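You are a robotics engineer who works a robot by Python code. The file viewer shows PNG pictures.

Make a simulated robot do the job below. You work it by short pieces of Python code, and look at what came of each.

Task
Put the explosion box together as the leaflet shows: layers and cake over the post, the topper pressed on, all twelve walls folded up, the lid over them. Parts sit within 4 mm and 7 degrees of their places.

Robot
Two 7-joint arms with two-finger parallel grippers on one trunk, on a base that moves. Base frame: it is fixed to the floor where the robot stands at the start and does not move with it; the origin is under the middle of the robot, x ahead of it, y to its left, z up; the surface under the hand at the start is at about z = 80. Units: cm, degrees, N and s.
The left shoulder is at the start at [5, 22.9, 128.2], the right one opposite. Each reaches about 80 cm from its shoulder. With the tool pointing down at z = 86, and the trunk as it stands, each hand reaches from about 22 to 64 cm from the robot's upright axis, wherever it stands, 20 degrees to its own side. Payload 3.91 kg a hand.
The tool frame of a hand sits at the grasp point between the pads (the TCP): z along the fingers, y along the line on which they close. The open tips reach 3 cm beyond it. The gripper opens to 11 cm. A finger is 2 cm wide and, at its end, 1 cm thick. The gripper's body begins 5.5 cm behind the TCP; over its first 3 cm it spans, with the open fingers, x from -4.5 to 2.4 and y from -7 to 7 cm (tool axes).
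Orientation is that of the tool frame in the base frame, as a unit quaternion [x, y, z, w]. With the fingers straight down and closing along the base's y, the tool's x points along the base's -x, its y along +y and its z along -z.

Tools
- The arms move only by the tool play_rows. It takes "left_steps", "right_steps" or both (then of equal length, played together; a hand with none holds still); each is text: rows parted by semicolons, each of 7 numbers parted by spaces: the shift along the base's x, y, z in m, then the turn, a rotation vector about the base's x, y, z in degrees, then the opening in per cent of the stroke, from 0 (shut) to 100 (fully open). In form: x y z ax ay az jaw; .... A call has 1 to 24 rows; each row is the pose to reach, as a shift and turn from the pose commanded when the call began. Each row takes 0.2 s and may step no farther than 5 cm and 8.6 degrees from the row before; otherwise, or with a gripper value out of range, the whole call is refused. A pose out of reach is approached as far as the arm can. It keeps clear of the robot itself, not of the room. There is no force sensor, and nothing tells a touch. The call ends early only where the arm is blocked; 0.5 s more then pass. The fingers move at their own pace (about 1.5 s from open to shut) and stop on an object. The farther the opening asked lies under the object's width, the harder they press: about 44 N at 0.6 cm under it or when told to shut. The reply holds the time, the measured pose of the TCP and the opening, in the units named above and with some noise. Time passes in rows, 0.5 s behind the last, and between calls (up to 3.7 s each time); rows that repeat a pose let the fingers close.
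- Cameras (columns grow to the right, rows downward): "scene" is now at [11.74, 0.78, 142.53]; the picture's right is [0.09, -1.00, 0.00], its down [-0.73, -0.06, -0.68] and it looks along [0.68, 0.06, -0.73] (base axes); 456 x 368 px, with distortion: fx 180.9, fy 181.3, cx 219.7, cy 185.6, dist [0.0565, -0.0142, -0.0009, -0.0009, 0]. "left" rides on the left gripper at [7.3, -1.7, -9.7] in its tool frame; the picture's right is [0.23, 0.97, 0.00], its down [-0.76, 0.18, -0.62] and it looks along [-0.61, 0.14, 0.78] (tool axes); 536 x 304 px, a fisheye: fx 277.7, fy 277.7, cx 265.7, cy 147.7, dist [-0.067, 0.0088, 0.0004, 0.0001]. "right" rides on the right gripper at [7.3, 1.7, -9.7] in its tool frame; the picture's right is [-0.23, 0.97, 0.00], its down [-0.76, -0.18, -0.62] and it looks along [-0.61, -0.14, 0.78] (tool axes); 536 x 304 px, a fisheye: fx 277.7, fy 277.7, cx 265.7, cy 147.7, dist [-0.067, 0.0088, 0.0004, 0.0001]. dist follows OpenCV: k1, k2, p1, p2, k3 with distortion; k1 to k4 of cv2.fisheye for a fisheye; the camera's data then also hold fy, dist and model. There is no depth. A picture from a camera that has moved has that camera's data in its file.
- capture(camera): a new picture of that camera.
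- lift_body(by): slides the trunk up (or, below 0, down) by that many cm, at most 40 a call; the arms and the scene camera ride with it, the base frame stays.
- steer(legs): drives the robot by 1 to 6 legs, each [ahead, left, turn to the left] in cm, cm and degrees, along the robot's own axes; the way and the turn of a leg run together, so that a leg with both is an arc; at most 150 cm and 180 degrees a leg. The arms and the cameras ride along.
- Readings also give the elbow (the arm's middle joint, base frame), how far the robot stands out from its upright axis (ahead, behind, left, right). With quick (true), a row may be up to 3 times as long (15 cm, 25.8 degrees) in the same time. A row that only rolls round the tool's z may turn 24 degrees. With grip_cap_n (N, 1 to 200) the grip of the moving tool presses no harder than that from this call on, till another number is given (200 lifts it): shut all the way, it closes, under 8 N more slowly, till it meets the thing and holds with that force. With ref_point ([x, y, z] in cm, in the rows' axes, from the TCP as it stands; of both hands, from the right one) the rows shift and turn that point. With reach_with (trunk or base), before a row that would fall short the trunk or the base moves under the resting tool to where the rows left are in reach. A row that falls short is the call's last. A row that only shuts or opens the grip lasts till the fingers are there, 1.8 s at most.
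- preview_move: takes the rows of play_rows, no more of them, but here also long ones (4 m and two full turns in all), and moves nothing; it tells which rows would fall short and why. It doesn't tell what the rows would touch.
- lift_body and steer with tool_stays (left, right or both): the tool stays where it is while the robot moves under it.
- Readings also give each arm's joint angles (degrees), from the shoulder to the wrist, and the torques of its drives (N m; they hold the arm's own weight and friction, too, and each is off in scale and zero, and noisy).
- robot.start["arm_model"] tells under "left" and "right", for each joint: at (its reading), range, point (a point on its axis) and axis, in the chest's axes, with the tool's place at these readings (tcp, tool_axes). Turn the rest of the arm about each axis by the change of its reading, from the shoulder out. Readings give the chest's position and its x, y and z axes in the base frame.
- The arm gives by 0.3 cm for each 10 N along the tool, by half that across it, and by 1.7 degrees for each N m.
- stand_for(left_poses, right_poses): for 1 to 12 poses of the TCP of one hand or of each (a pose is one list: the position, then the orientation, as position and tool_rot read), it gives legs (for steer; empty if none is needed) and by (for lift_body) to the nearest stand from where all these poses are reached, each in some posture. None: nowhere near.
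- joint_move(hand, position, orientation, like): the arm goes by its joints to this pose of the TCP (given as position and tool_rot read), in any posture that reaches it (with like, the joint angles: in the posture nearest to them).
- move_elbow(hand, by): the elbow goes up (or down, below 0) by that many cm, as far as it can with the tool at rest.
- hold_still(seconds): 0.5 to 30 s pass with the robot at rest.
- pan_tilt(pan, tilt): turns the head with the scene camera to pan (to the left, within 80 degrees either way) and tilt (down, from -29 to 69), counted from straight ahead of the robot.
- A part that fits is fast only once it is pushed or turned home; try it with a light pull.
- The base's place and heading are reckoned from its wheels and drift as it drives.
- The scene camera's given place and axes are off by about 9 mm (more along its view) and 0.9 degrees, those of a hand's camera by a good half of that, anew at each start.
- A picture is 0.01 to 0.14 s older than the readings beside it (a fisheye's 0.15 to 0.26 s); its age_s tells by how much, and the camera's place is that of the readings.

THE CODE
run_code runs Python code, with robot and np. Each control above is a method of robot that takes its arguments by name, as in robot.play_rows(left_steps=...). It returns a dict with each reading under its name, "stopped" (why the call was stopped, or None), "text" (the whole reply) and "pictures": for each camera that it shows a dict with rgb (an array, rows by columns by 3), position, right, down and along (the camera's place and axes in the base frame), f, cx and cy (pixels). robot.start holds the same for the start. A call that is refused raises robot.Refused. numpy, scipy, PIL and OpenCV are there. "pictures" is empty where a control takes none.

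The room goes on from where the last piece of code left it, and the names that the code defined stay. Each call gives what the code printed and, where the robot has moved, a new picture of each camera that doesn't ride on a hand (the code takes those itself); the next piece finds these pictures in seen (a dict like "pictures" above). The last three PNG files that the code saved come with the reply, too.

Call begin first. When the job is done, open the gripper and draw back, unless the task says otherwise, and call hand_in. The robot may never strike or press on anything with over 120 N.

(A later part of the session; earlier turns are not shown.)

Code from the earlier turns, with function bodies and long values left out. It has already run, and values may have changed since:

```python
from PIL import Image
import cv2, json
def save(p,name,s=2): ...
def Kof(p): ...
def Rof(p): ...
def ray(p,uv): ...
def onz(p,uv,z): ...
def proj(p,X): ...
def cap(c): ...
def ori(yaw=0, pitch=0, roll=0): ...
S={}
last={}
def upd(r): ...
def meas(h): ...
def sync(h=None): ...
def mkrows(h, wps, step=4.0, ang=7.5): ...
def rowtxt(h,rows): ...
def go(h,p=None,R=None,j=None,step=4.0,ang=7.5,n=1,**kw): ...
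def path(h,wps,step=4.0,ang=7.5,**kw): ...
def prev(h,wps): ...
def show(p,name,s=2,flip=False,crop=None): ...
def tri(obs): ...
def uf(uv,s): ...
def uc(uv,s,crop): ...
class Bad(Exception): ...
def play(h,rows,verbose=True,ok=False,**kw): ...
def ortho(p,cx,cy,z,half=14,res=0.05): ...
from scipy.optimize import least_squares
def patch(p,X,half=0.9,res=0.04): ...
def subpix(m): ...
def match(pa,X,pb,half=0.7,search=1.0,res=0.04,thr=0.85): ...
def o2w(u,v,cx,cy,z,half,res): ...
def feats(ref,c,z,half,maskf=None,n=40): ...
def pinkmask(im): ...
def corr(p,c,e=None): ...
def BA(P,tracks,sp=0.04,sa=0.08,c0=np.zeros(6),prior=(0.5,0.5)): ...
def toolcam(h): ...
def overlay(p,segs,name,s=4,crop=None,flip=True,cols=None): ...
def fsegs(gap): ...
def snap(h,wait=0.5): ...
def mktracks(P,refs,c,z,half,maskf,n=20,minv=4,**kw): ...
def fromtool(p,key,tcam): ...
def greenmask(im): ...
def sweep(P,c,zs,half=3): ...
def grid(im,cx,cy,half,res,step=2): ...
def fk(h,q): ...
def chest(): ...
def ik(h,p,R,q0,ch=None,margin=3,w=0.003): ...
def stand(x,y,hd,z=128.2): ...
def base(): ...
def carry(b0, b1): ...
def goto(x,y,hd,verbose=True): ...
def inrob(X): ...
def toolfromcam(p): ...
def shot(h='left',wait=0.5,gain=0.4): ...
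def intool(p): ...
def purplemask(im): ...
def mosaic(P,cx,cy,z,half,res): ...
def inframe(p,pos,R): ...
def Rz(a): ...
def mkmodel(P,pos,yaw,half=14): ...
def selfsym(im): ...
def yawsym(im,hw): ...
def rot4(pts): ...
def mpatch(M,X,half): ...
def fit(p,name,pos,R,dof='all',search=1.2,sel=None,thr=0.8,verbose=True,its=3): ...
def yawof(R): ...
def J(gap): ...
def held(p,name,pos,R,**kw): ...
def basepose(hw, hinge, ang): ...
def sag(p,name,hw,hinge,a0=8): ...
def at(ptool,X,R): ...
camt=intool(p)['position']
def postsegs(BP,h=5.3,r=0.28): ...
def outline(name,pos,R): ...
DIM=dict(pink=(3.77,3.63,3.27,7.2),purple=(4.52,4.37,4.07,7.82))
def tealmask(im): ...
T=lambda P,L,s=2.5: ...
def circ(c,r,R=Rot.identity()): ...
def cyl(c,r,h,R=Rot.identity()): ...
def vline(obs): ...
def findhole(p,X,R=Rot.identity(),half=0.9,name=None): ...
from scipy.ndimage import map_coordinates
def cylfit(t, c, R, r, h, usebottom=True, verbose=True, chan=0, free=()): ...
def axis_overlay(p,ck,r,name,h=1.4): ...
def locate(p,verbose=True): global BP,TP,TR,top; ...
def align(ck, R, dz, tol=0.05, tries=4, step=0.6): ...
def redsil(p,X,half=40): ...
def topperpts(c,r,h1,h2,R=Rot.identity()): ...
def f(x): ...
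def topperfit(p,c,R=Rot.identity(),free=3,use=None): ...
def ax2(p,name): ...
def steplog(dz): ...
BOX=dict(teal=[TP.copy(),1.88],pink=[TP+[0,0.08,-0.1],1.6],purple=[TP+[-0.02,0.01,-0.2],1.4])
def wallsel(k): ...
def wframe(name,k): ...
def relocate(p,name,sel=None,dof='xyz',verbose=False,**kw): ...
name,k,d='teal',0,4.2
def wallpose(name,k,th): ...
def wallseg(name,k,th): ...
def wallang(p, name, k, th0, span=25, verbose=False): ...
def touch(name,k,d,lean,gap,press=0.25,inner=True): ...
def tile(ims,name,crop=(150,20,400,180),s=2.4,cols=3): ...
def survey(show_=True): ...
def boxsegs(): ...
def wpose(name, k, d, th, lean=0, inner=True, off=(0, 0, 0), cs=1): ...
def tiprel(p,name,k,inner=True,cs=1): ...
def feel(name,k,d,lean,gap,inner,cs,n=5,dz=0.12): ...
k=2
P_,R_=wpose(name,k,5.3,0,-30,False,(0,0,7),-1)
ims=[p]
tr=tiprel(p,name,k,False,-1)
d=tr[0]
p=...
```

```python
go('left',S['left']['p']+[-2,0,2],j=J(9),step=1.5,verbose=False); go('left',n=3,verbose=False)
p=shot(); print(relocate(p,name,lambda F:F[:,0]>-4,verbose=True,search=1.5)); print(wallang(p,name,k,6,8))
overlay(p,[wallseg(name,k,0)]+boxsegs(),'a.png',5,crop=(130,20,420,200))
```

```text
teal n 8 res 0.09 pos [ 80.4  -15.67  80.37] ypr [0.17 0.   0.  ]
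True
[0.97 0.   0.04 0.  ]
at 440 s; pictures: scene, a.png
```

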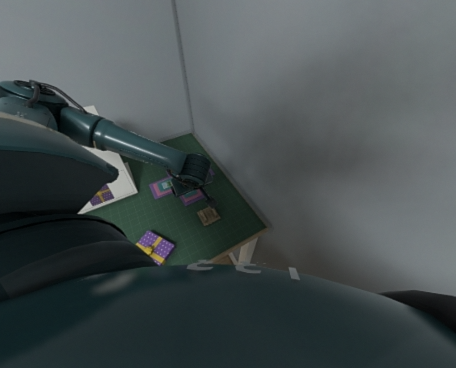

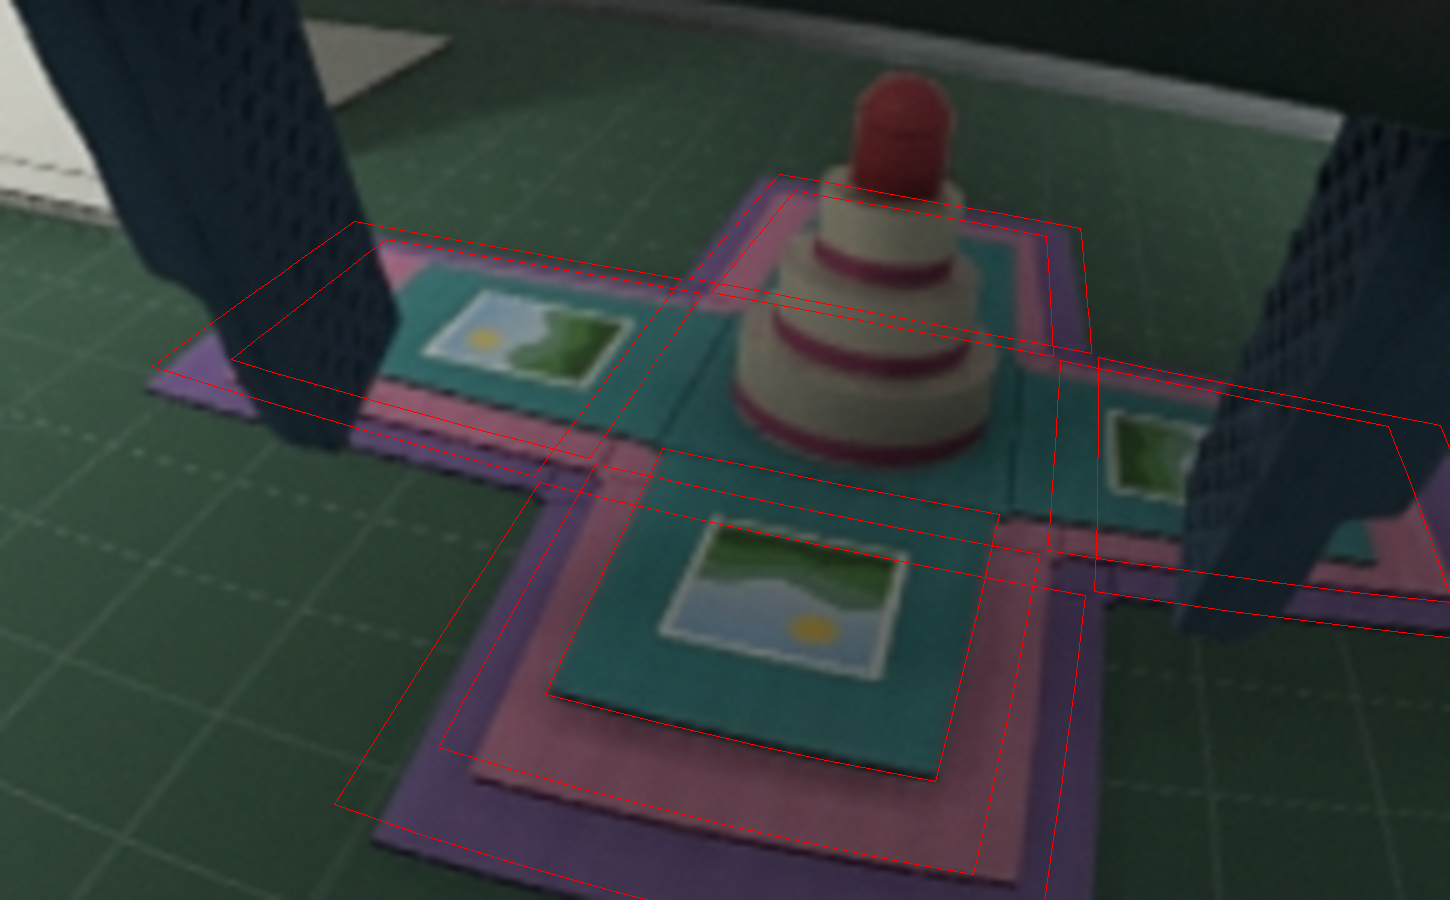

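```python
def edgefit(p,name,walls=(0,1,2,3),verbose=True,sr=0.45,upd_=True,dof=3):
    a=p['rgb'].astype(np.float32)+4
    L_=np.log(a)
    g={'teal':L_[...,1]-L_[...,0],'pink':L_[...,0]-L_[...,2],'purple':L_[...,2]-L_[...,1]}[name]   # larger inside
    g=cv2.GaussianBlur(g,(0,0),0.6)
    h,w0,w1,L=DIM[name]; P=[];N=[]
    for k in walls:
        R=Rz(90*k)
        for t in np.linspace(0.25,0.93,9):
            for s in(1,-1): P.append(R.apply([h+L*t,s*(w0+(w1-w0)*t),0])); N.append(R.apply([0.045,s,0]))
        for y in np.linspace(-w1+0.5,w1-0.5,8): P.append(R.apply([h+L,y,0])); N.append(R.apply([1,0,0]))
    P=np.array(P);N=np.array(N); c,yw=BOX[name][0].copy(),BOX[name][1]
    for it in range(3):
        s=np.arange(-sr,sr+.001,0.02) if it<2 else np.arange(-0.2,0.201,0.01); R=Rz(yw); W=c+R.apply(P); NN=R.apply(N)
        Q=W[:,None]+s[None,:,None]*NN[:,None]; uv=proj(p,Q.reshape(-1,3)); ok0=((uv[:,0]>4)&(uv[:,0]<531)&(uv[:,1]>3)&(uv[:,1]<175)).reshape(len(P),-1).all(1)
        pr=map_coordinates(g,[uv[:,1],uv[:,0]],order=3,mode='nearest').reshape(len(P),-1)
        gr=-np.gradient(pr,axis=1); kk=gr.argmax(1); ok=ok0&(kk>1)&(kk<len(s)-2)&((pr[:,0]-pr[:,-1])>0.15)
        if ok.sum()<10: print('edgefit failed',name,ok.sum()); return None
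        E=W+NN*s[kk][:,None]
        def f(x): return (((np.r_[x[:2],c[2]]+Rz(x[2]).apply(P)-E)*NN).sum(1)+x[3])[ok]
        so=least_squares(lambda x:np.r_[f(x),x[3]*0.3],[c[0],c[1],yw,0],loss='cauchy',f_scale=0.04); c[:2]=so.x[:2]; yw=so.x[2]
    if verbose: print(name,c,round(yw,2),'grow',round(so.x[3],2),'n',ok.sum(),'res',np.median(np.abs(so.fun)).round(3))
    if upd_: BOX[name]=[c,yw]
    return c,yw
go('left',[73,-15.5,93],ori(1,15),100,verbose=False)
go('left',[80,-15.5,96],ori(1,-3),100,verbose=False)
p=survey()
for n_ in ('pink','purple'): edgefit(p,n_,sr=0.6)
edgefit(p,'teal',upd_=False)
for kk in range(4):
    f=fit(p,'teal',BOX['teal'][0],Rz(BOX['teal'][1]),'xyz',sel=wallsel(kk))
overlay(p,boxsegs(),'a.png',4,crop=(130,0,420,200))
```

```text
teal n 19 res 0.06 pos [ 80.41 -15.64  80.32] ypr [0.23 0.   0.  ]
pink [ 80.28 -15.64  80.22] 2.24 grow 0.03 n 79 res 0.014
purple [ 80.29 -15.74  80.12] 2.13 grow 0.07 n 64 res 0.01
teal [ 80.4  -15.64  80.32] 0.27 grow -0.08 n 81 res 0.013
teal n 6 res 0.04 pos [ 80.36 -15.65  80.43] ypr [0.23 0.   0.  ]
teal n 6 res 0.07 pos [ 80.38 -15.64  80.34] ypr [0.01 0.   0.  ]
fit failed 1
teal n 6 res 0.05 pos [ 80.37 -15.62  80.41] ypr [0.46 0.   0.  ]
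at 442 s; pictures: scene, a.png
```

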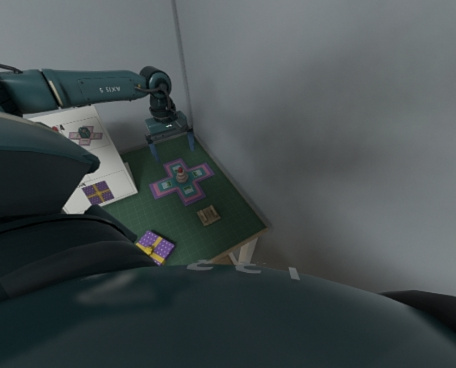

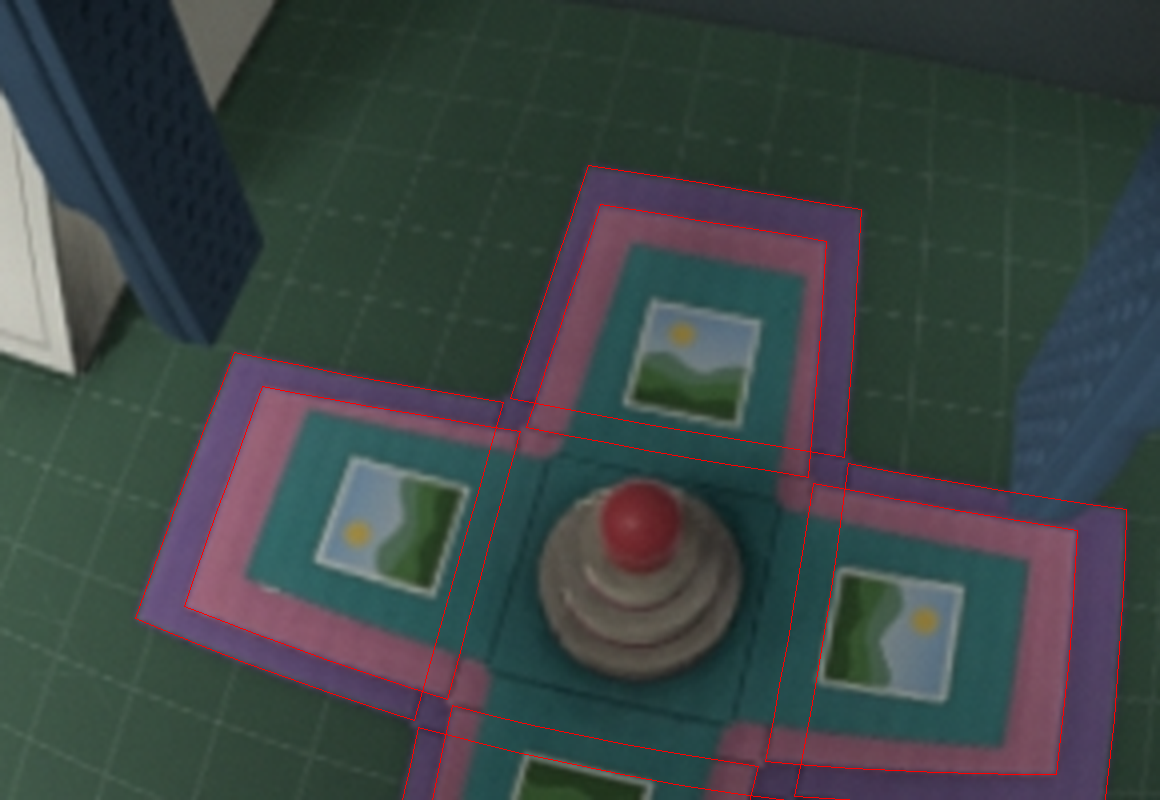

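```python
def relocate(p,name,sel=None,dof='xyz',verbose=False,others=True,**kw):
    c,yw=BOX[name]; f=fit(p,name,c,Rz(yw),dof,sel=sel,verbose=verbose,thr=0.7,**kw)
    if f is None: return False
    d=f[0]-c; dy=yawof(f[1])-yw
    for n in (BOX if others else [name]): BOX[n][0]=BOX[n][0]+d; BOX[n][1]+=dy
    return True
k=2; lean=-20
P_,R_=wpose('pink',k,4.4,0,lean,False,(0,0,7),-1); go('left',P_,R_,J(6.0),verbose=False)
go('left',*wpose('pink',k,4.4,0,lean,False,(0,0,1.3),-1),step=1.5,verbose=False); go('left',n=4,verbose=False)
p=shot(); relocate(p,'teal',lambda F:F[:,0]>-4,verbose=True); f=fit(p,'teal',BOX['teal'][0],Rz(BOX['teal'][1]),'xyz',sel=wallsel(k)); edgefit(p,'pink'); edgefit(p,'purple')
go('left',*wpose('pink',k,4.4,0,lean,False,(0,0,0.3),-1),step=0.5,verbose=False)
for i in range(4):
    p=shot(gain=0); f=fit(p,'teal',BOX['teal'][0],Rz(BOX['teal'][1]),'xyz',sel=wallsel(k),verbose=False); pe,Re=p['est']
    print(S['left']['p'][2].round(2),(pe+Re.apply([1,0,3]))-f[0],last['left_joint torques'][:4])
    if i<3: go('left',S['left']['p']+[0,0,-0.13],verbose=False)
overlay(p,boxsegs(),'a.png',4,crop=(130,0,420,200))
```

```text
teal n 5 res 0.11 pos [ 80.43 -15.67  80.36] ypr [0.32 0.   0.  ]
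teal n 6 res 0.13 pos [ 80.54 -15.64  80.32] ypr [0.28 0.   0.  ]
pink [ 80.19 -15.67  80.26] 2.16 grow -0.01 n 48 res 0.022
purple [ 80.13 -15.75  80.16] 2.22 grow 0.02 n 52 res 0.011
83.72 [-8.42 -0.4   0.34] [9.1, 1.74, 5.82, 1.47]
83.59 [-8.42 -0.41  0.24] [8.86, 1.61, 5.87, 1.59]
83.46 [-8.42 -0.4   0.12] [9.02, 1.6, 5.89, 1.57]
83.33 [-8.44 -0.46 -0.03] [8.85, 2.24, 5.71, 1.64]
at 451 s; pictures: scene, a.png
```

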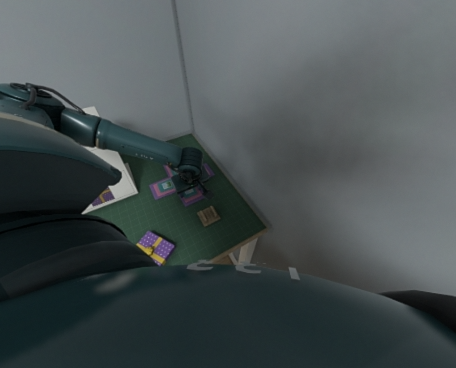

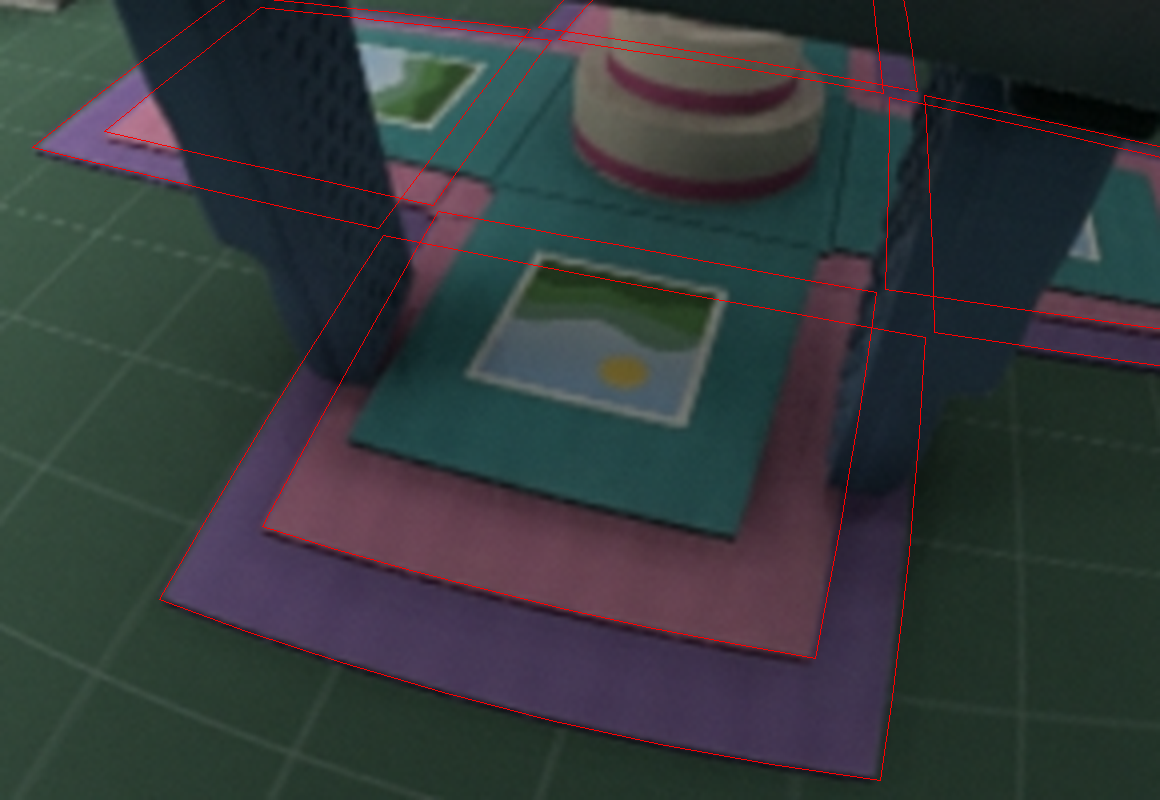

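```python
for i in range(2):
    go('left',S['left']['p']+[0,0,-0.09],verbose=False)
    p=shot(gain=0); f=fit(p,'teal',BOX['teal'][0],Rz(BOX['teal'][1]),'xyz',sel=wallsel(k),verbose=False); pe,Re=p['est']
    print(S['left']['p'][2].round(2),(pe+Re.apply([1,0,3]))-f[0],last['left_joint torques'][:4])
ims=[p]
go('left',j=J(4.3),grip_cap_n=1.5,verbose=False); go('left',n=6)
p=shot(gain=0); ims.append(p); relocate(p,name,wallsel(k),verbose=True,others=False); tr=tiprel(p,name,k,False,-1); print(tr); d=tr[0]
for th in (4,10,18,28):
    go('left',*wpose(name,k,d,th,lean,False,(0,tr[1],-0.04),-1),step=0.2,verbose=False); p=shot(gain=0,wait=0); ims.append(p)
    print(th,last['left_finger_gap'],tiprel(p,name,k,False,-1),wallang(p,name,k,th,10))
    if last['left_finger_gap']<4.7: break
tile(ims,'a.png')
```

```text
83.24 [-8.44 -0.47 -0.05] [7.94, 1.27, 4.9, 1.46]
83.15 [-8.44 -0.46 -0.05] [7.1, 0.7, 4.25, 1.88]
left at [ 71.86 -16.01  83.36] err [-0.08 -0.03  0.21] ang [-0.07 -0.4   0.27] gap 5.72 t 460.1
teal n 6 res 0.09 pos [ 80.41 -15.63  80.16] ypr [0.54 0.   0.  ]
[ 5.5   0.31 -0.05]
4 4.33 [5.45 0.32 0.33] [ 0.91  0.    0.2  -0.12]
at 463 s; pictures: scene, a.png
```

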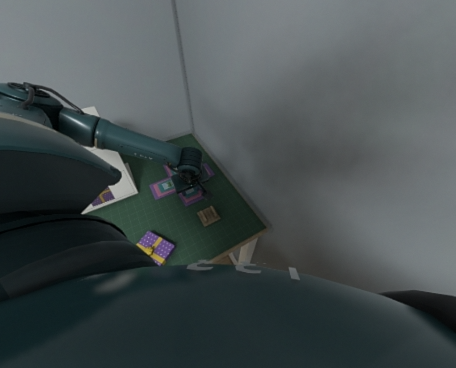

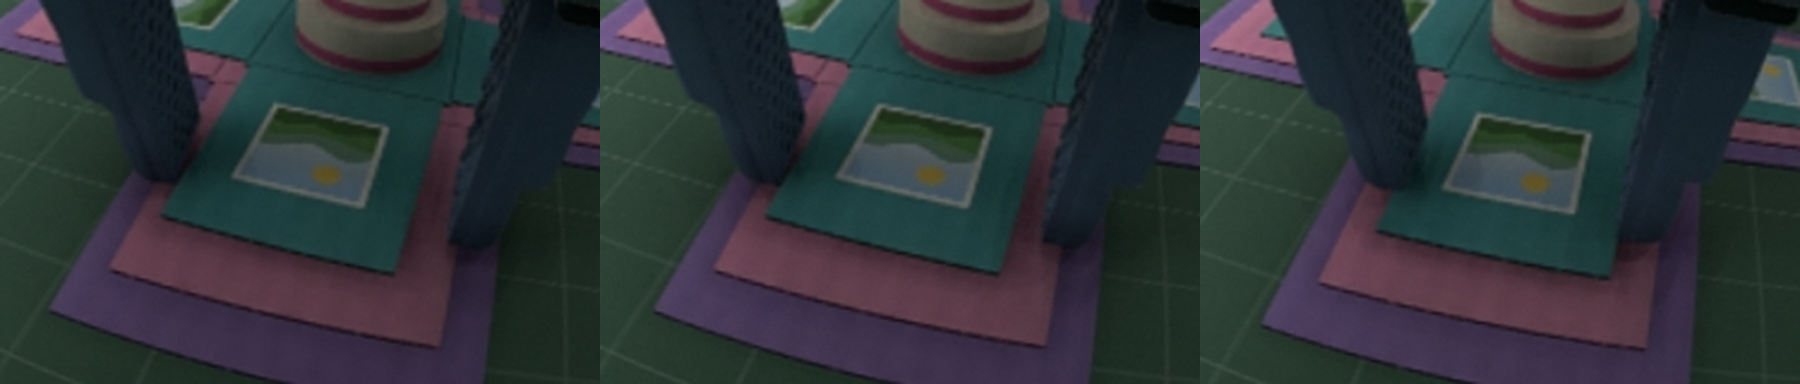

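```python
go('left',S['left']['p']+[0,0,2.5],step=1.5,verbose=False)
def fullsurvey(name='teal',inner=('pink','purple')):
    c=BOX['purple'][0]; go('left',[c[0]-1,c[1],96],ori(2,-3),100,verbose=False)
    p=shot(); relocate(p,name,verbose=True,search=1.5)
    for n_ in inner: edgefit(p,n_,sr=0.6)
    return p
p=fullsurvey()
def touch(name,k,d,lean,gap,inner,cs,press=0.08,ref=None,zc=-0.05):
    ref=ref or name
    dd=d+DIM[name][0]-DIM[ref][0]; dz=BOX[name][0][2]-BOX[ref][0][2]
    go('left',*wpose(ref,k,dd,0,lean,inner,(0,0,6),cs),J(gap),verbose=False)
    go('left',*wpose(ref,k,dd,0,lean,inner,(0,0,1.2),cs),step=1.5,verbose=False); go('left',n=3,verbose=False)
    p=shot(); relocate(p,name,wallsel(k))
    go('left',*wpose(ref,k,dd,0,lean,inner,(0,0,0.35+dz),cs),step=0.4,verbose=False)
    p=shot(gain=0); relocate(p,name,wallsel(k)); tr=tiprel(p,ref,k,inner,cs); H,R=wframe(ref,k)
    go('left',S['left']['p']+R.apply([dd-tr[0],-tr[1],-0.15]),step=0.12,verbose=False)
    p=shot(gain=0); relocate(p,name,wallsel(k)); tr=tiprel(p,name,k,inner,cs); t0=np.array(last['left_joint torques'])
    go('left',S['left']['p']+[0,0,-tr[2]+zc-press],step=0.1,verbose=False)
    p=shot(gain=0); relocate(p,name,wallsel(k)); tr=tiprel(p,name,k,inner,cs); print('touch',tr,'dtq',(np.array(last['left_joint torques'])-t0)[:4])
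    S['left']['p']=p['est'][0]-[0,0,press]
    return p,tr
k=2
p,tr=touch('teal',k,4.0,0,6.0,False,1,ref='pink'); ims=[p]
go('left',j=J(4.3),grip_cap_n=5)
H,R=wframe('teal',k); d=tr[0]
path('left',[(*wpose('teal',k,d,th,ln,False,(0,tr[1],-0.05),1),None) for th,ln in ((3,0),(7,-3),(12,-8),(18,-14),(25,-20),(32,-20))])
p=shot(gain=0,wait=0); ims.append(p); print(wallang(p,'teal',k,25,25))
p=shot(gain=0,wait=1.5); ims.append(p); print(last['left_finger_gap'])
tile(ims,'a.png')
```

```text
teal n 20 res 0.08 pos [ 80.41 -15.72  80.37] ypr [1.69 0.   0.  ]
pink [ 80.19 -15.69  80.46] 2.64 grow -0.01 n 78 res 0.022
purple [ 80.21 -15.8   80.36] 2.48 grow 0.03 n 67 res 0.023
touch [ 4.22  0.07 -0.04] dtq [-0.51 -0.1  -0.72  0.14]
left at [ 72.21 -15.92  83.3 ] err [0.01 0.04 0.14] ang [ 0.   -0.23  0.16] gap 5.1 t 475.9
left at [ 72.   -15.97  84.8 ] err [ 0.11 -0.02 -0.14] ang [-0.16 -0.17  0.02] gap 5.11 t 477.6
[ 0.73 32.    0.16 -0.04]
5.11
at 479 s; pictures: scene, a.png
```

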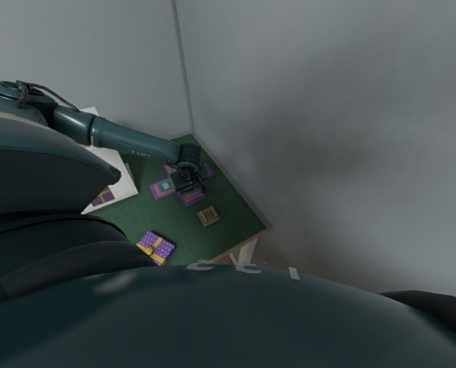

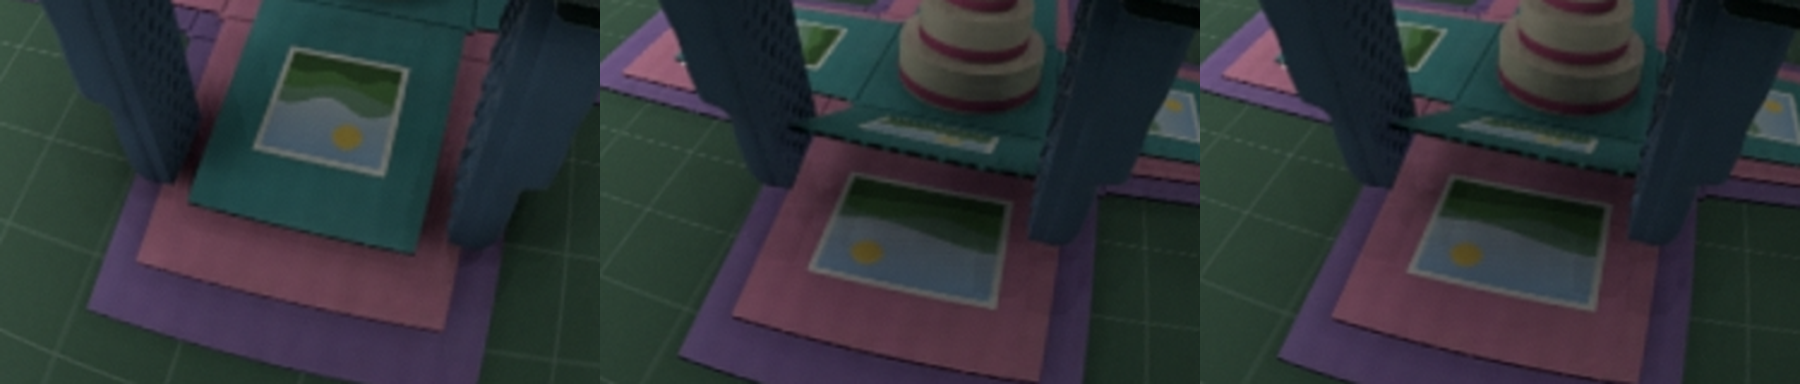

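```python
for n_ in BOX: BOX[n_][0]=BOX[n_][0]+[-0.1,0,0]*np.array([1,1,1])*0
ims=[]
path('left',[(*wpose('teal',k,d,th,ln,False,(0,tr[1],-0.05),1),None) for th,ln in ((39,-18),(46,-15),(53,-12),(60,-9))])
p=shot(gain=0); ims.append(overlay(p,[wallseg('teal',k,60)],None,3,crop=(130,0,420,200)))
path('left',[(*wpose('teal',k,d,th,ln,False,(0,tr[1],-0.05),1),None) for th,ln in ((65,-6),(70,-3),(75,0),(80,3))])
p=shot(gain=0); ims.append(overlay(p,[wallseg('teal',k,80)],None,3,crop=(130,0,420,200)))
Image.fromarray(np.hstack([np.array(i) for i in ims])).save('a.png')
```

```text
left at [ 73.95 -15.89  86.73] err [0.08 0.01 0.04] ang [ 0.09 -0.06  0.16] gap 5.12 t 480.2
left at [ 76.07 -15.8   87.34] err [ 0.21  0.04 -0.09] ang [-0.07 -0.25  0.03] gap 5.12 t 482.0
at 482 s; pictures: scene, a.png
```

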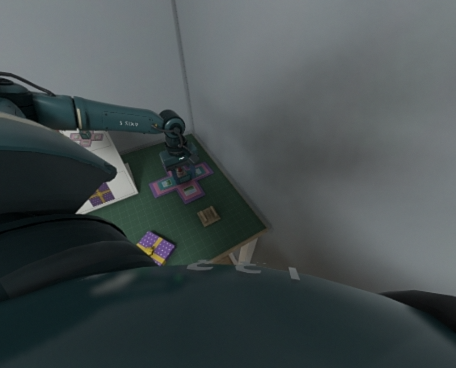

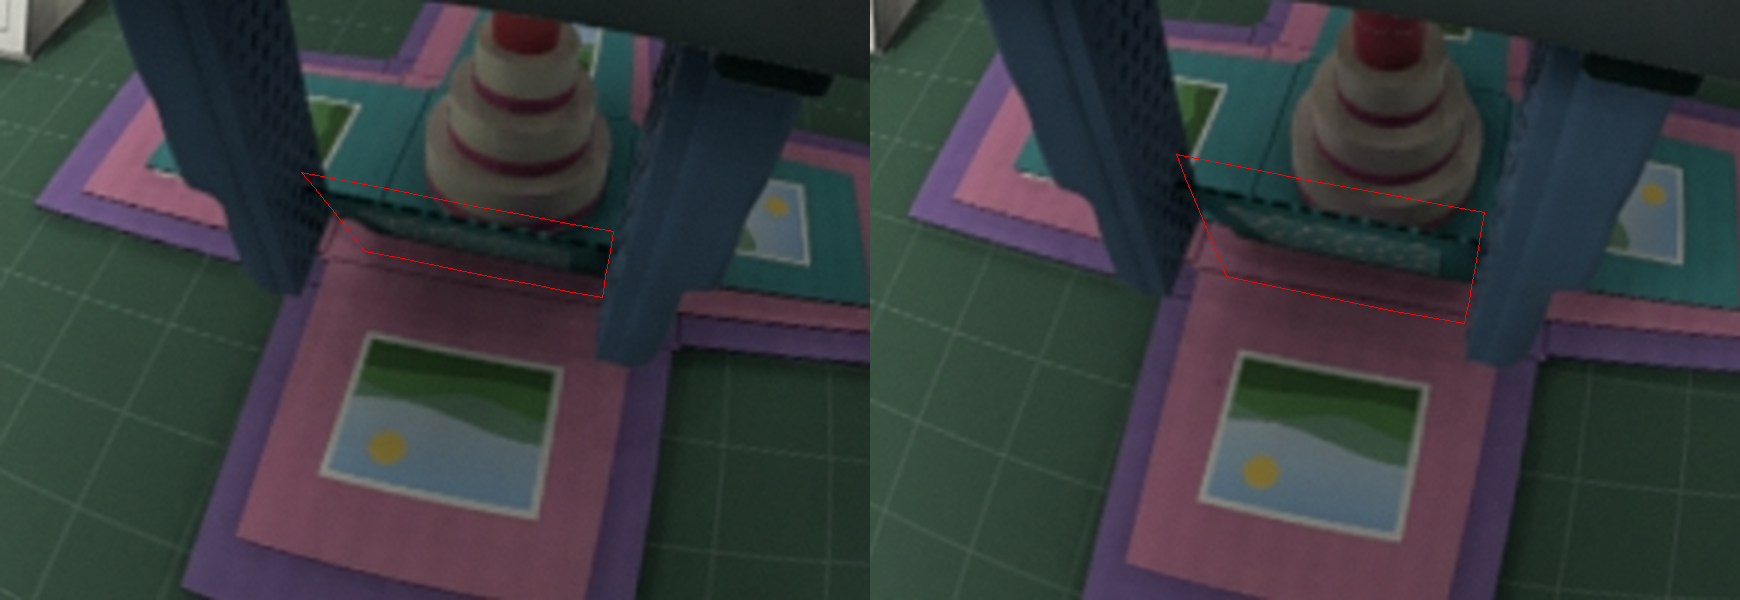

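```python
for n_ in BOX: BOX[n_][0]=BOX[n_][0]+[1.1,0,0]
fit(p,'pink',BOX['pink'][0],Rz(BOX['pink'][1]),'xyz',sel=wallsel(2))
relocate(p,'teal',lambda F:F[:,0]>-4,verbose=True)
trr=tiprel(p,'teal',k,False,1); print(trr,np.degrees(np.arctan2(trr[2],trr[0])),last['left_joint torques'])
overlay(p,[wallseg('teal',k,np.degrees(np.arctan2(trr[2],trr[0])))]+boxsegs(),'a.png',5,crop=(130,0,420,200))
```

```text
pink n 6 res 0.09 pos [ 81.3  -15.66  80.37] ypr [2.81 0.   0.  ]
teal n 6 res 0.29 pos [ 81.37 -15.8   80.46] ypr [1.43 0.   0.  ]
[ 1.59 -0.08  3.89] 67.82736727289297 [9.4, 1.46, 6.67, 0.79, 0.14, 0.21, 0.04]
at 482 s; pictures: a.png
```

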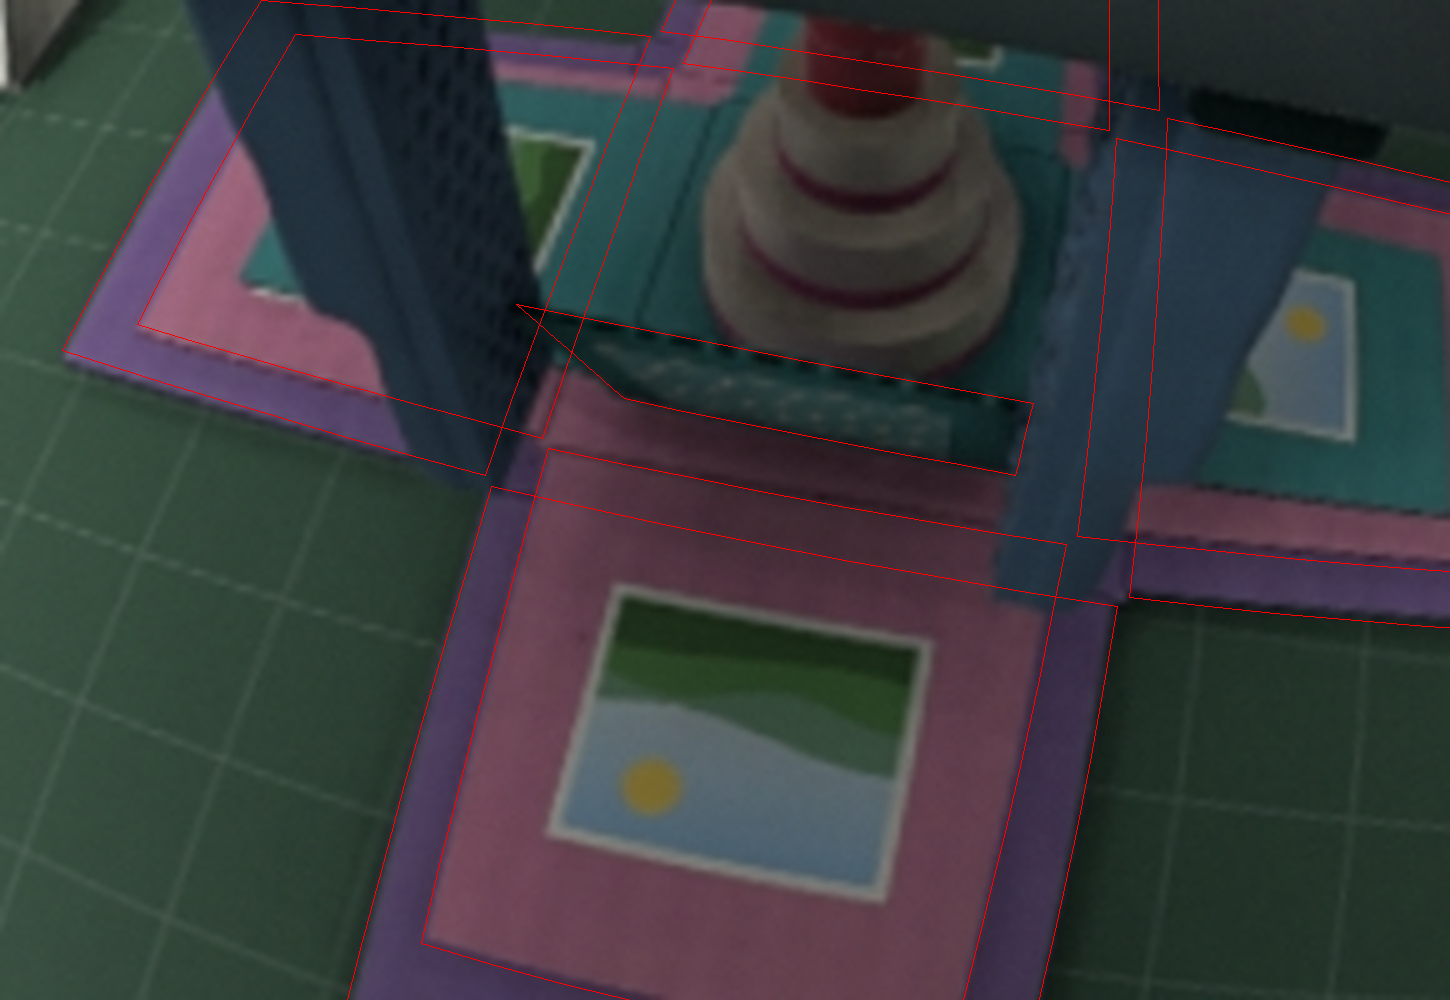

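```python
go('left',j=J(6.2),verbose=False)
ims=[]
for w in (0,1.0,2.0):
    p=shot(gain=0,wait=w); ims.append(p)
tile(ims,'a.png')
```

```text
at 486 s; pictures: scene, a.png
```

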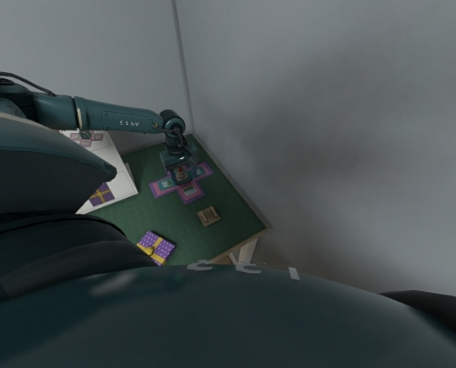

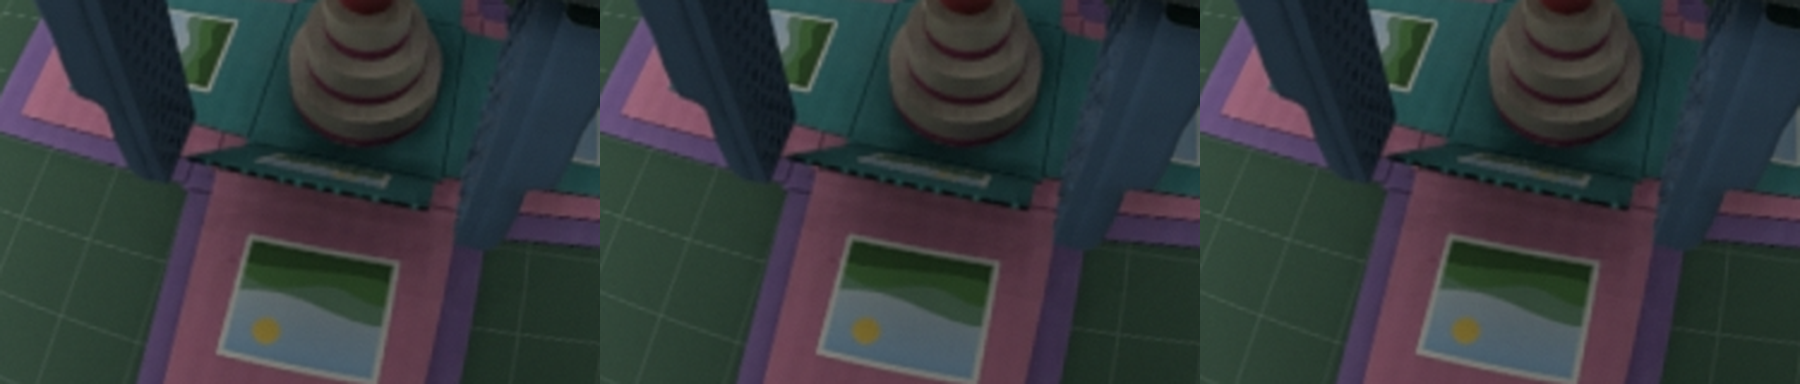

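```python
def ppose(name,k,th,inner,drop=0.8,extra=0.0):
    # shut fingers upright; their inner face on the wall's tip (or their corner on its back)
    h,w0,w1,L=DIM[name]; H,R=wframe(name,k); t=np.radians(th)
    z=L*np.sin(min(t,np.pi/2))-drop if th<=90 else (L-drop)*np.sin(t)
    r=(L*np.cos(t) if th<=90 else (L-drop)*np.cos(t))+0.08+extra
    yw=BOX[name][1]+90*k; Rt=ori(yw,0) if inner else ori(yw+180,0)
    return at(np.array([1 if inner else -1,0,3.]),H+R.apply([r,0,z]),Rt),Rt
def push(name,k,th0,th1,inner,pre=1.0):
    P_,R_=ppose(name,k,th0,inner,extra=pre)
    top_=max(P_[2],BOX['purple'][0][2]+8+3+1.5)
    go('left',[P_[0],P_[1],top_],R_,0,verbose=False); go('left',n=2,verbose=False)
    go('left',P_,R_,step=1.5,verbose=False)
    n=max(2,int((th1-th0)/4)); ths=np.linspace(th0,th1,n+1)
    path('left',[(*ppose(name,k,t,inner),None) for t in ths],step=0.45,verbose=False)
    p=shot(gain=0)
    path('left',[(*ppose(name,k,t,inner),None) for t in np.linspace(th1,max(th1-20,80),5)]+[(*ppose(name,k,max(th1-20,80),inner,extra=0.6),None)],step=0.6,verbose=False)
    go('left',[*S['left']['p'][:2],top_+1],step=2,verbose=False)
    return p
def topview(yaw=None,z=101):
    c=BOX['purple'][0]; R_=ori(BOX['purple'][1] if yaw is None else yaw,-22)
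    go('left',at(camt,[c[0],c[1],z+3],R_),R_,100,verbose=False); go('left',n=3,verbose=False)
    return shot()
go('left',S['left']['p']+[0,0,5],step=2,verbose=False)
p=shot(); relocate(p,'teal',lambda F:F[:,0]>-4,verbose=True)
pp=push('teal',2,52,100,False)
relocate(pp,'teal',lambda F:F[:,0]>-4,verbose=True)
overlay(pp,[wallseg('teal',2,100)],'a.png',4,crop=(130,0,420,200))
```

```text
teal n 9 res 0.08 pos [ 81.37 -15.82  80.34] ypr [1.01 0.   0.  ]
teal n 14 res 0.07 pos [ 81.42 -15.71  80.38] ypr [0.87 0.   0.  ]
at 500 s; pictures: scene, a.png
```

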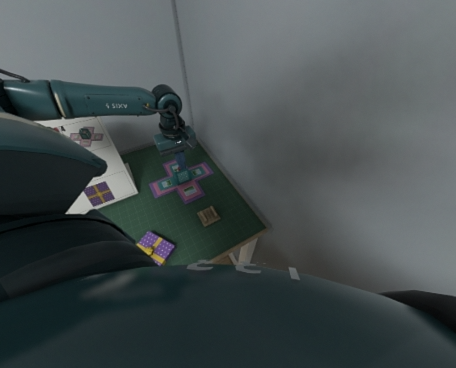

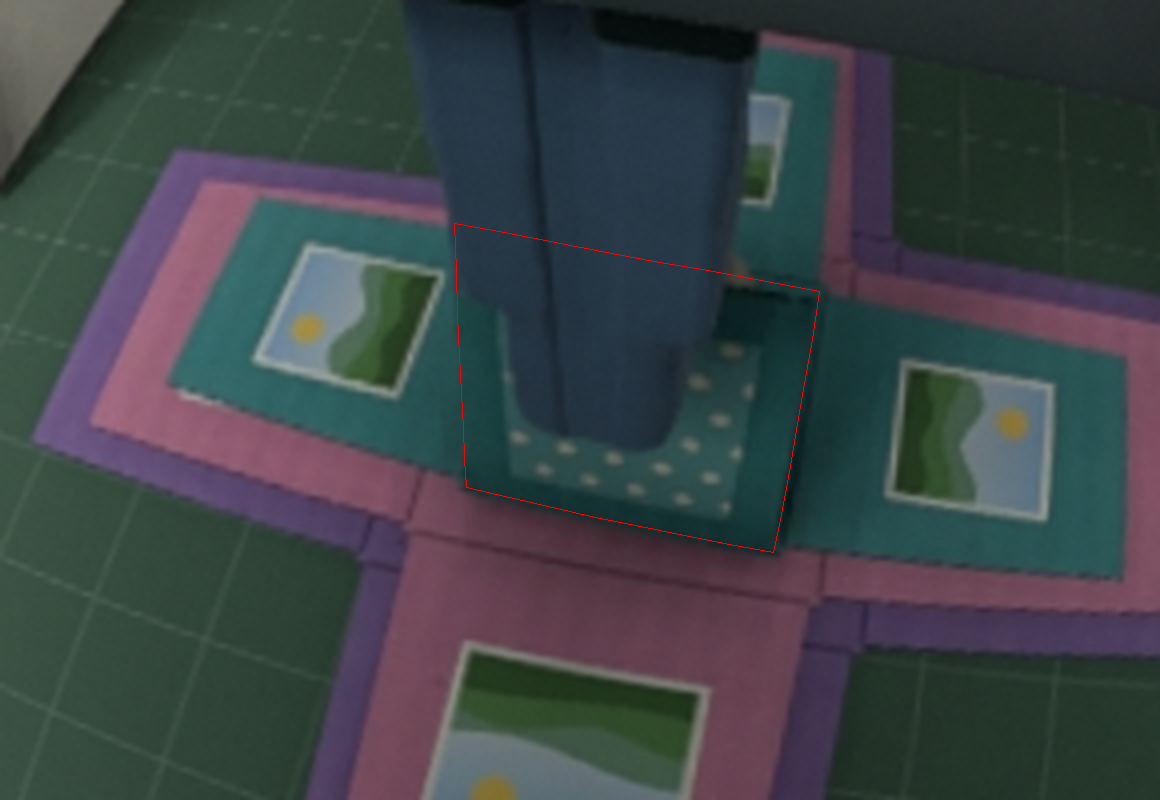

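```python
p=topview(); relocate(p,'teal',lambda F:F[:,0]>-4,verbose=True)
for n_ in ('pink','purple'): edgefit(p,n_,sr=0.6)
def topedges(name,ks,angs=(83,90,97)):
    o=[];c=[]
    for k in ks:
        for a,col in zip(angs,('yellow','red','cyan')): o.append(wallseg(name,k,a)[1:3]); c.append(col)
    return o,c
def cropat(p,X,r):
    u=proj(p,X)[0].astype(int); return (max(u[0]-r,0),max(u[1]-r,0),u[0]+r,u[1]+r)
o,c=topedges('teal',[2]); overlay(p,o,'a.png',8,crop=cropat(p,BOX['teal'][0],70),cols=c)
overlay(p,boxsegs(),'b.png',3,crop=(80,0,460,220))
```

```text
teal n 18 res 0.07 pos [ 81.32 -15.76  80.41] ypr [0.87 0.   0.  ]
pink [ 81.17 -15.67  80.5 ] 3.04 grow -0.02 n 65 res 0.02
purple [ 81.2  -15.75  80.4 ] 2.85 grow 0.01 n 56 res 0.017
at 503 s; pictures: scene, a.png, b.png
```

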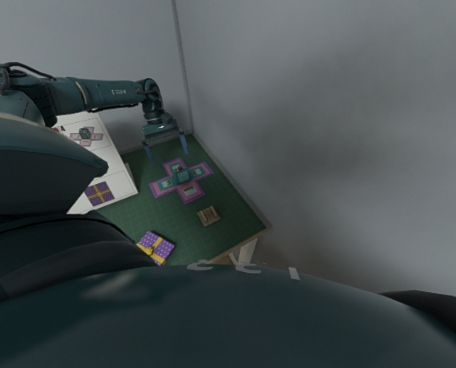

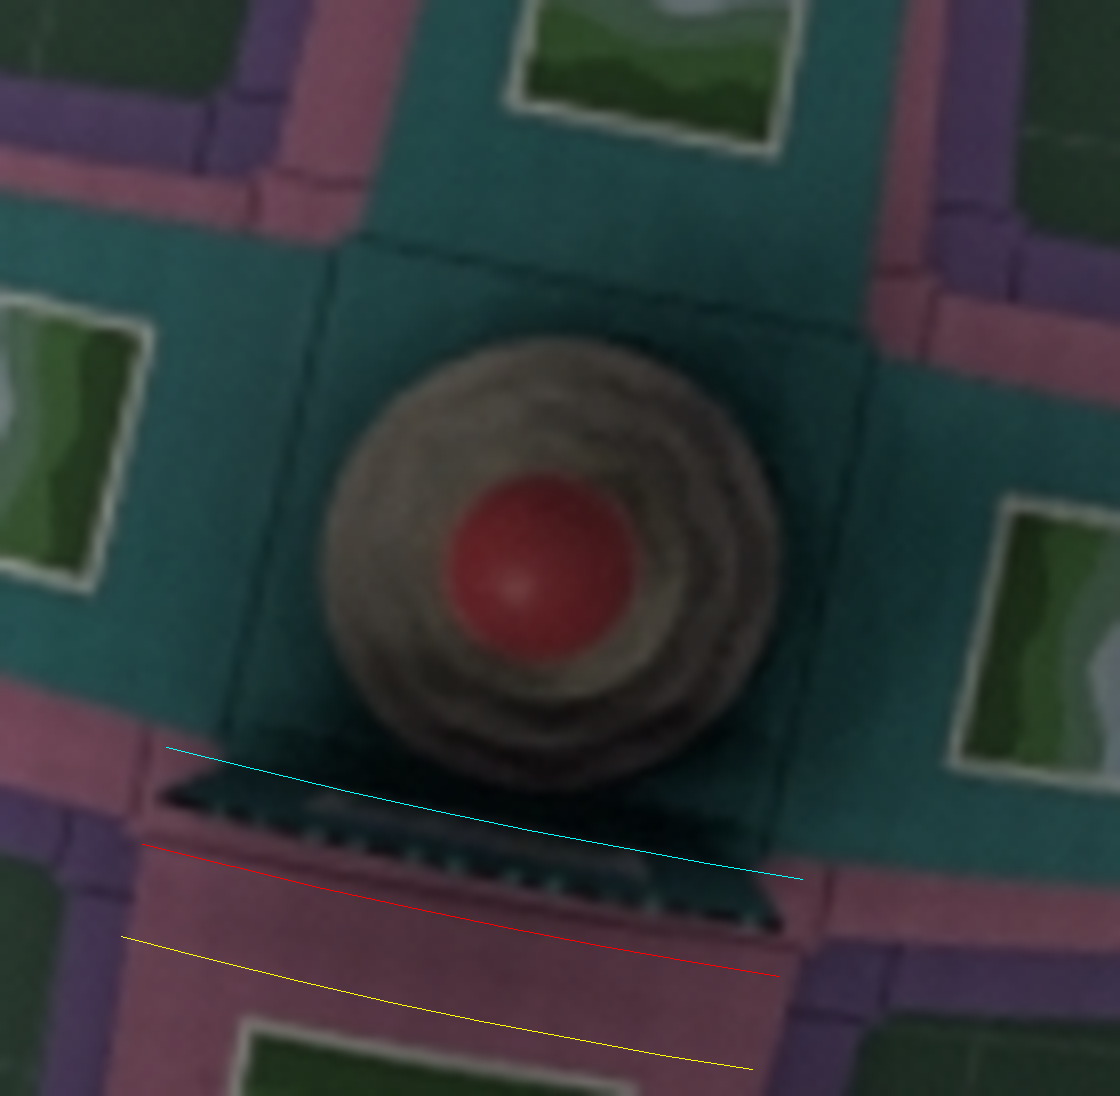

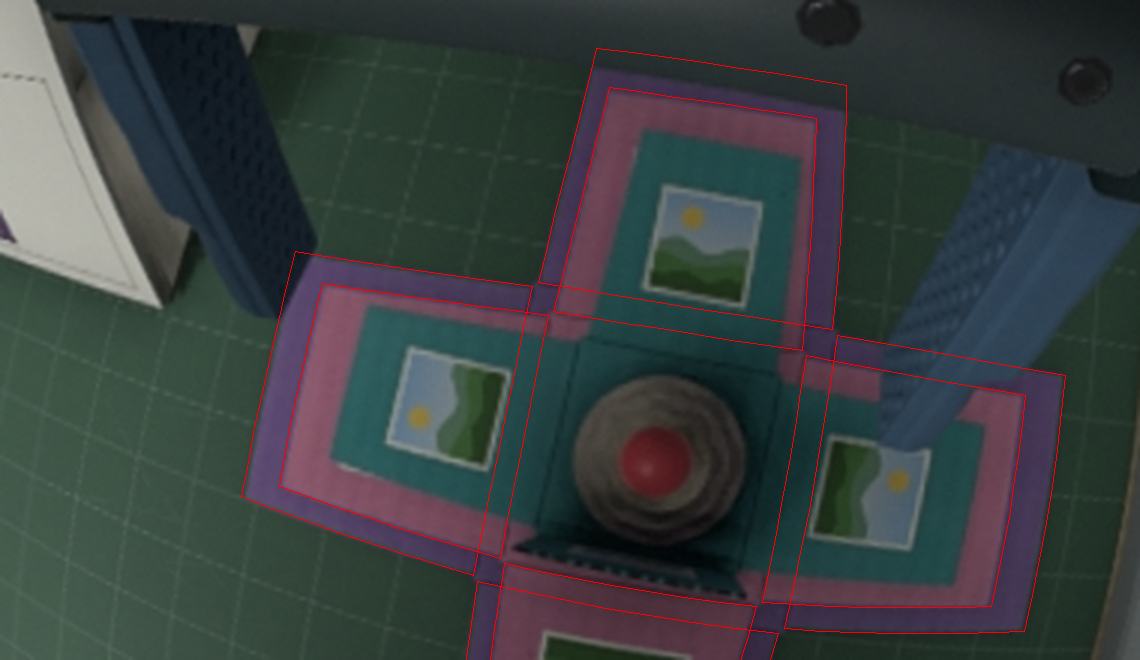

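```python
def fixz(name):
    z=BOX[name][0][2]-dict(teal=0.2,pink=0.1,purple=0)[name]
    for n,o in dict(teal=0.2,pink=0.1,purple=0).items(): BOX[n][0][2]=z+o
fixz('teal')
def lift(name,k,inner,tr,ref=None,cap=5,prof=((4,0),(10,-2),(18,-4),(28,-6),(38,-6),(47,-5),(55,-3),(62,0))):
    ref=ref or name; h,w0,w1,L=DIM[name]; d=tr[0]; wd=2*(w0+(w1-w0)*d/L)
    H,R=wframe(name,k); Hr,Rr=wframe(ref,k); o=Rr.inv().apply(H-Hr)
    go('left',j=J(wd-1.0),grip_cap_n=cap,verbose=False); g0=last['left_finger_gap']
    if abs(g0-(wd-0.1))>0.2: print('pinch gap off',g0,wd); return None
    path('left',[(*wpose(ref,k,d,th,ln,inner,(o[0],0,o[2]-0.05+0.12*th/62),1),None) for th,ln in prof],verbose=False)
    g1=last['left_finger_gap']; print('gap',g0,g1,'width',round(wd,2))
    p=shot(gain=0,wait=0)
    if g1<g0-0.3: print('SLIPPED'); return None
    return p
name,k='teal',0
p,tr=touch(name,k,4.1,0,6.1,True,1,ref='pink'); ims=[p]
pl=lift(name,k,True,tr,ref='pink')
if pl is not None:
    ims.append(pl); print(wallang(pl,name,k,60,14))
    go('left',j=J(6.3),verbose=False)
p=shot(gain=0); ims.append(p); print(wallang(p,name,k,48,14))
tile(ims,'a.png',crop=(150,0,400,180))
```

```text
touch [ 3.8   0.32 -0.11] dtq [-0.29  0.42 -0.64 -0.12]
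gap 5.11 4.99 width 5.27
[ 0.32 74.   -0.4   0.2 ]
[ 0.04 62.   -0.4   0.2 ]
at 515 s; pictures: scene, a.png
```

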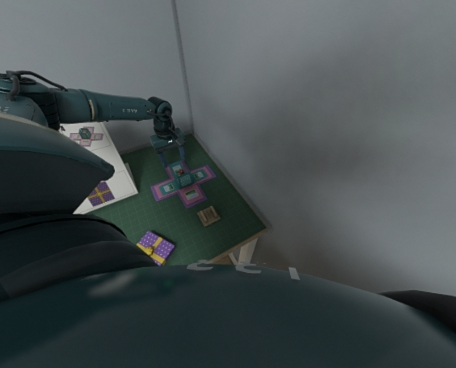

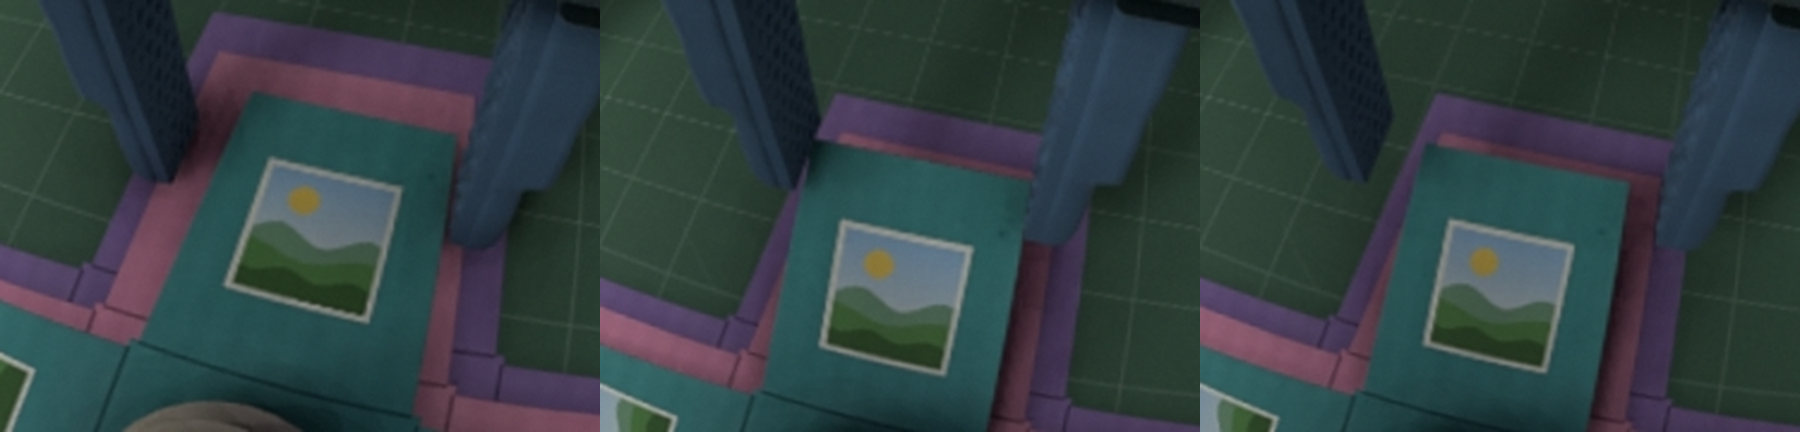

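```python
go('left',S['left']['p']+[0,0,6],step=2,verbose=False)
for n_ in BOX: BOX[n_][0]=BOX[n_][0]+[-1.7,0,0]
p=topview(); relocate(p,'teal',lambda F:abs(F[:,0])<4,verbose=True,search=1.8); fixz('teal')
for n_ in ('pink','purple'): edgefit(p,n_,sr=0.7)
print(wallang(p,'teal',0,35,25))
overlay(p,boxsegs(),'b.png',3,crop=(80,0,460,220))
```

```text
teal n 12 res 0.08 pos [ 79.17 -15.78  80.32] ypr [2.77 0.   0.  ]
pink [ 79.23 -15.78  80.22] 1.61 grow 0.02 n 68 res 0.017
purple [ 79.26 -15.89  80.12] 1.51 grow 0.05 n 52 res 0.011
[ 0.97 24.   -0.08  0.  ]
at 519 s; pictures: scene, b.png
```

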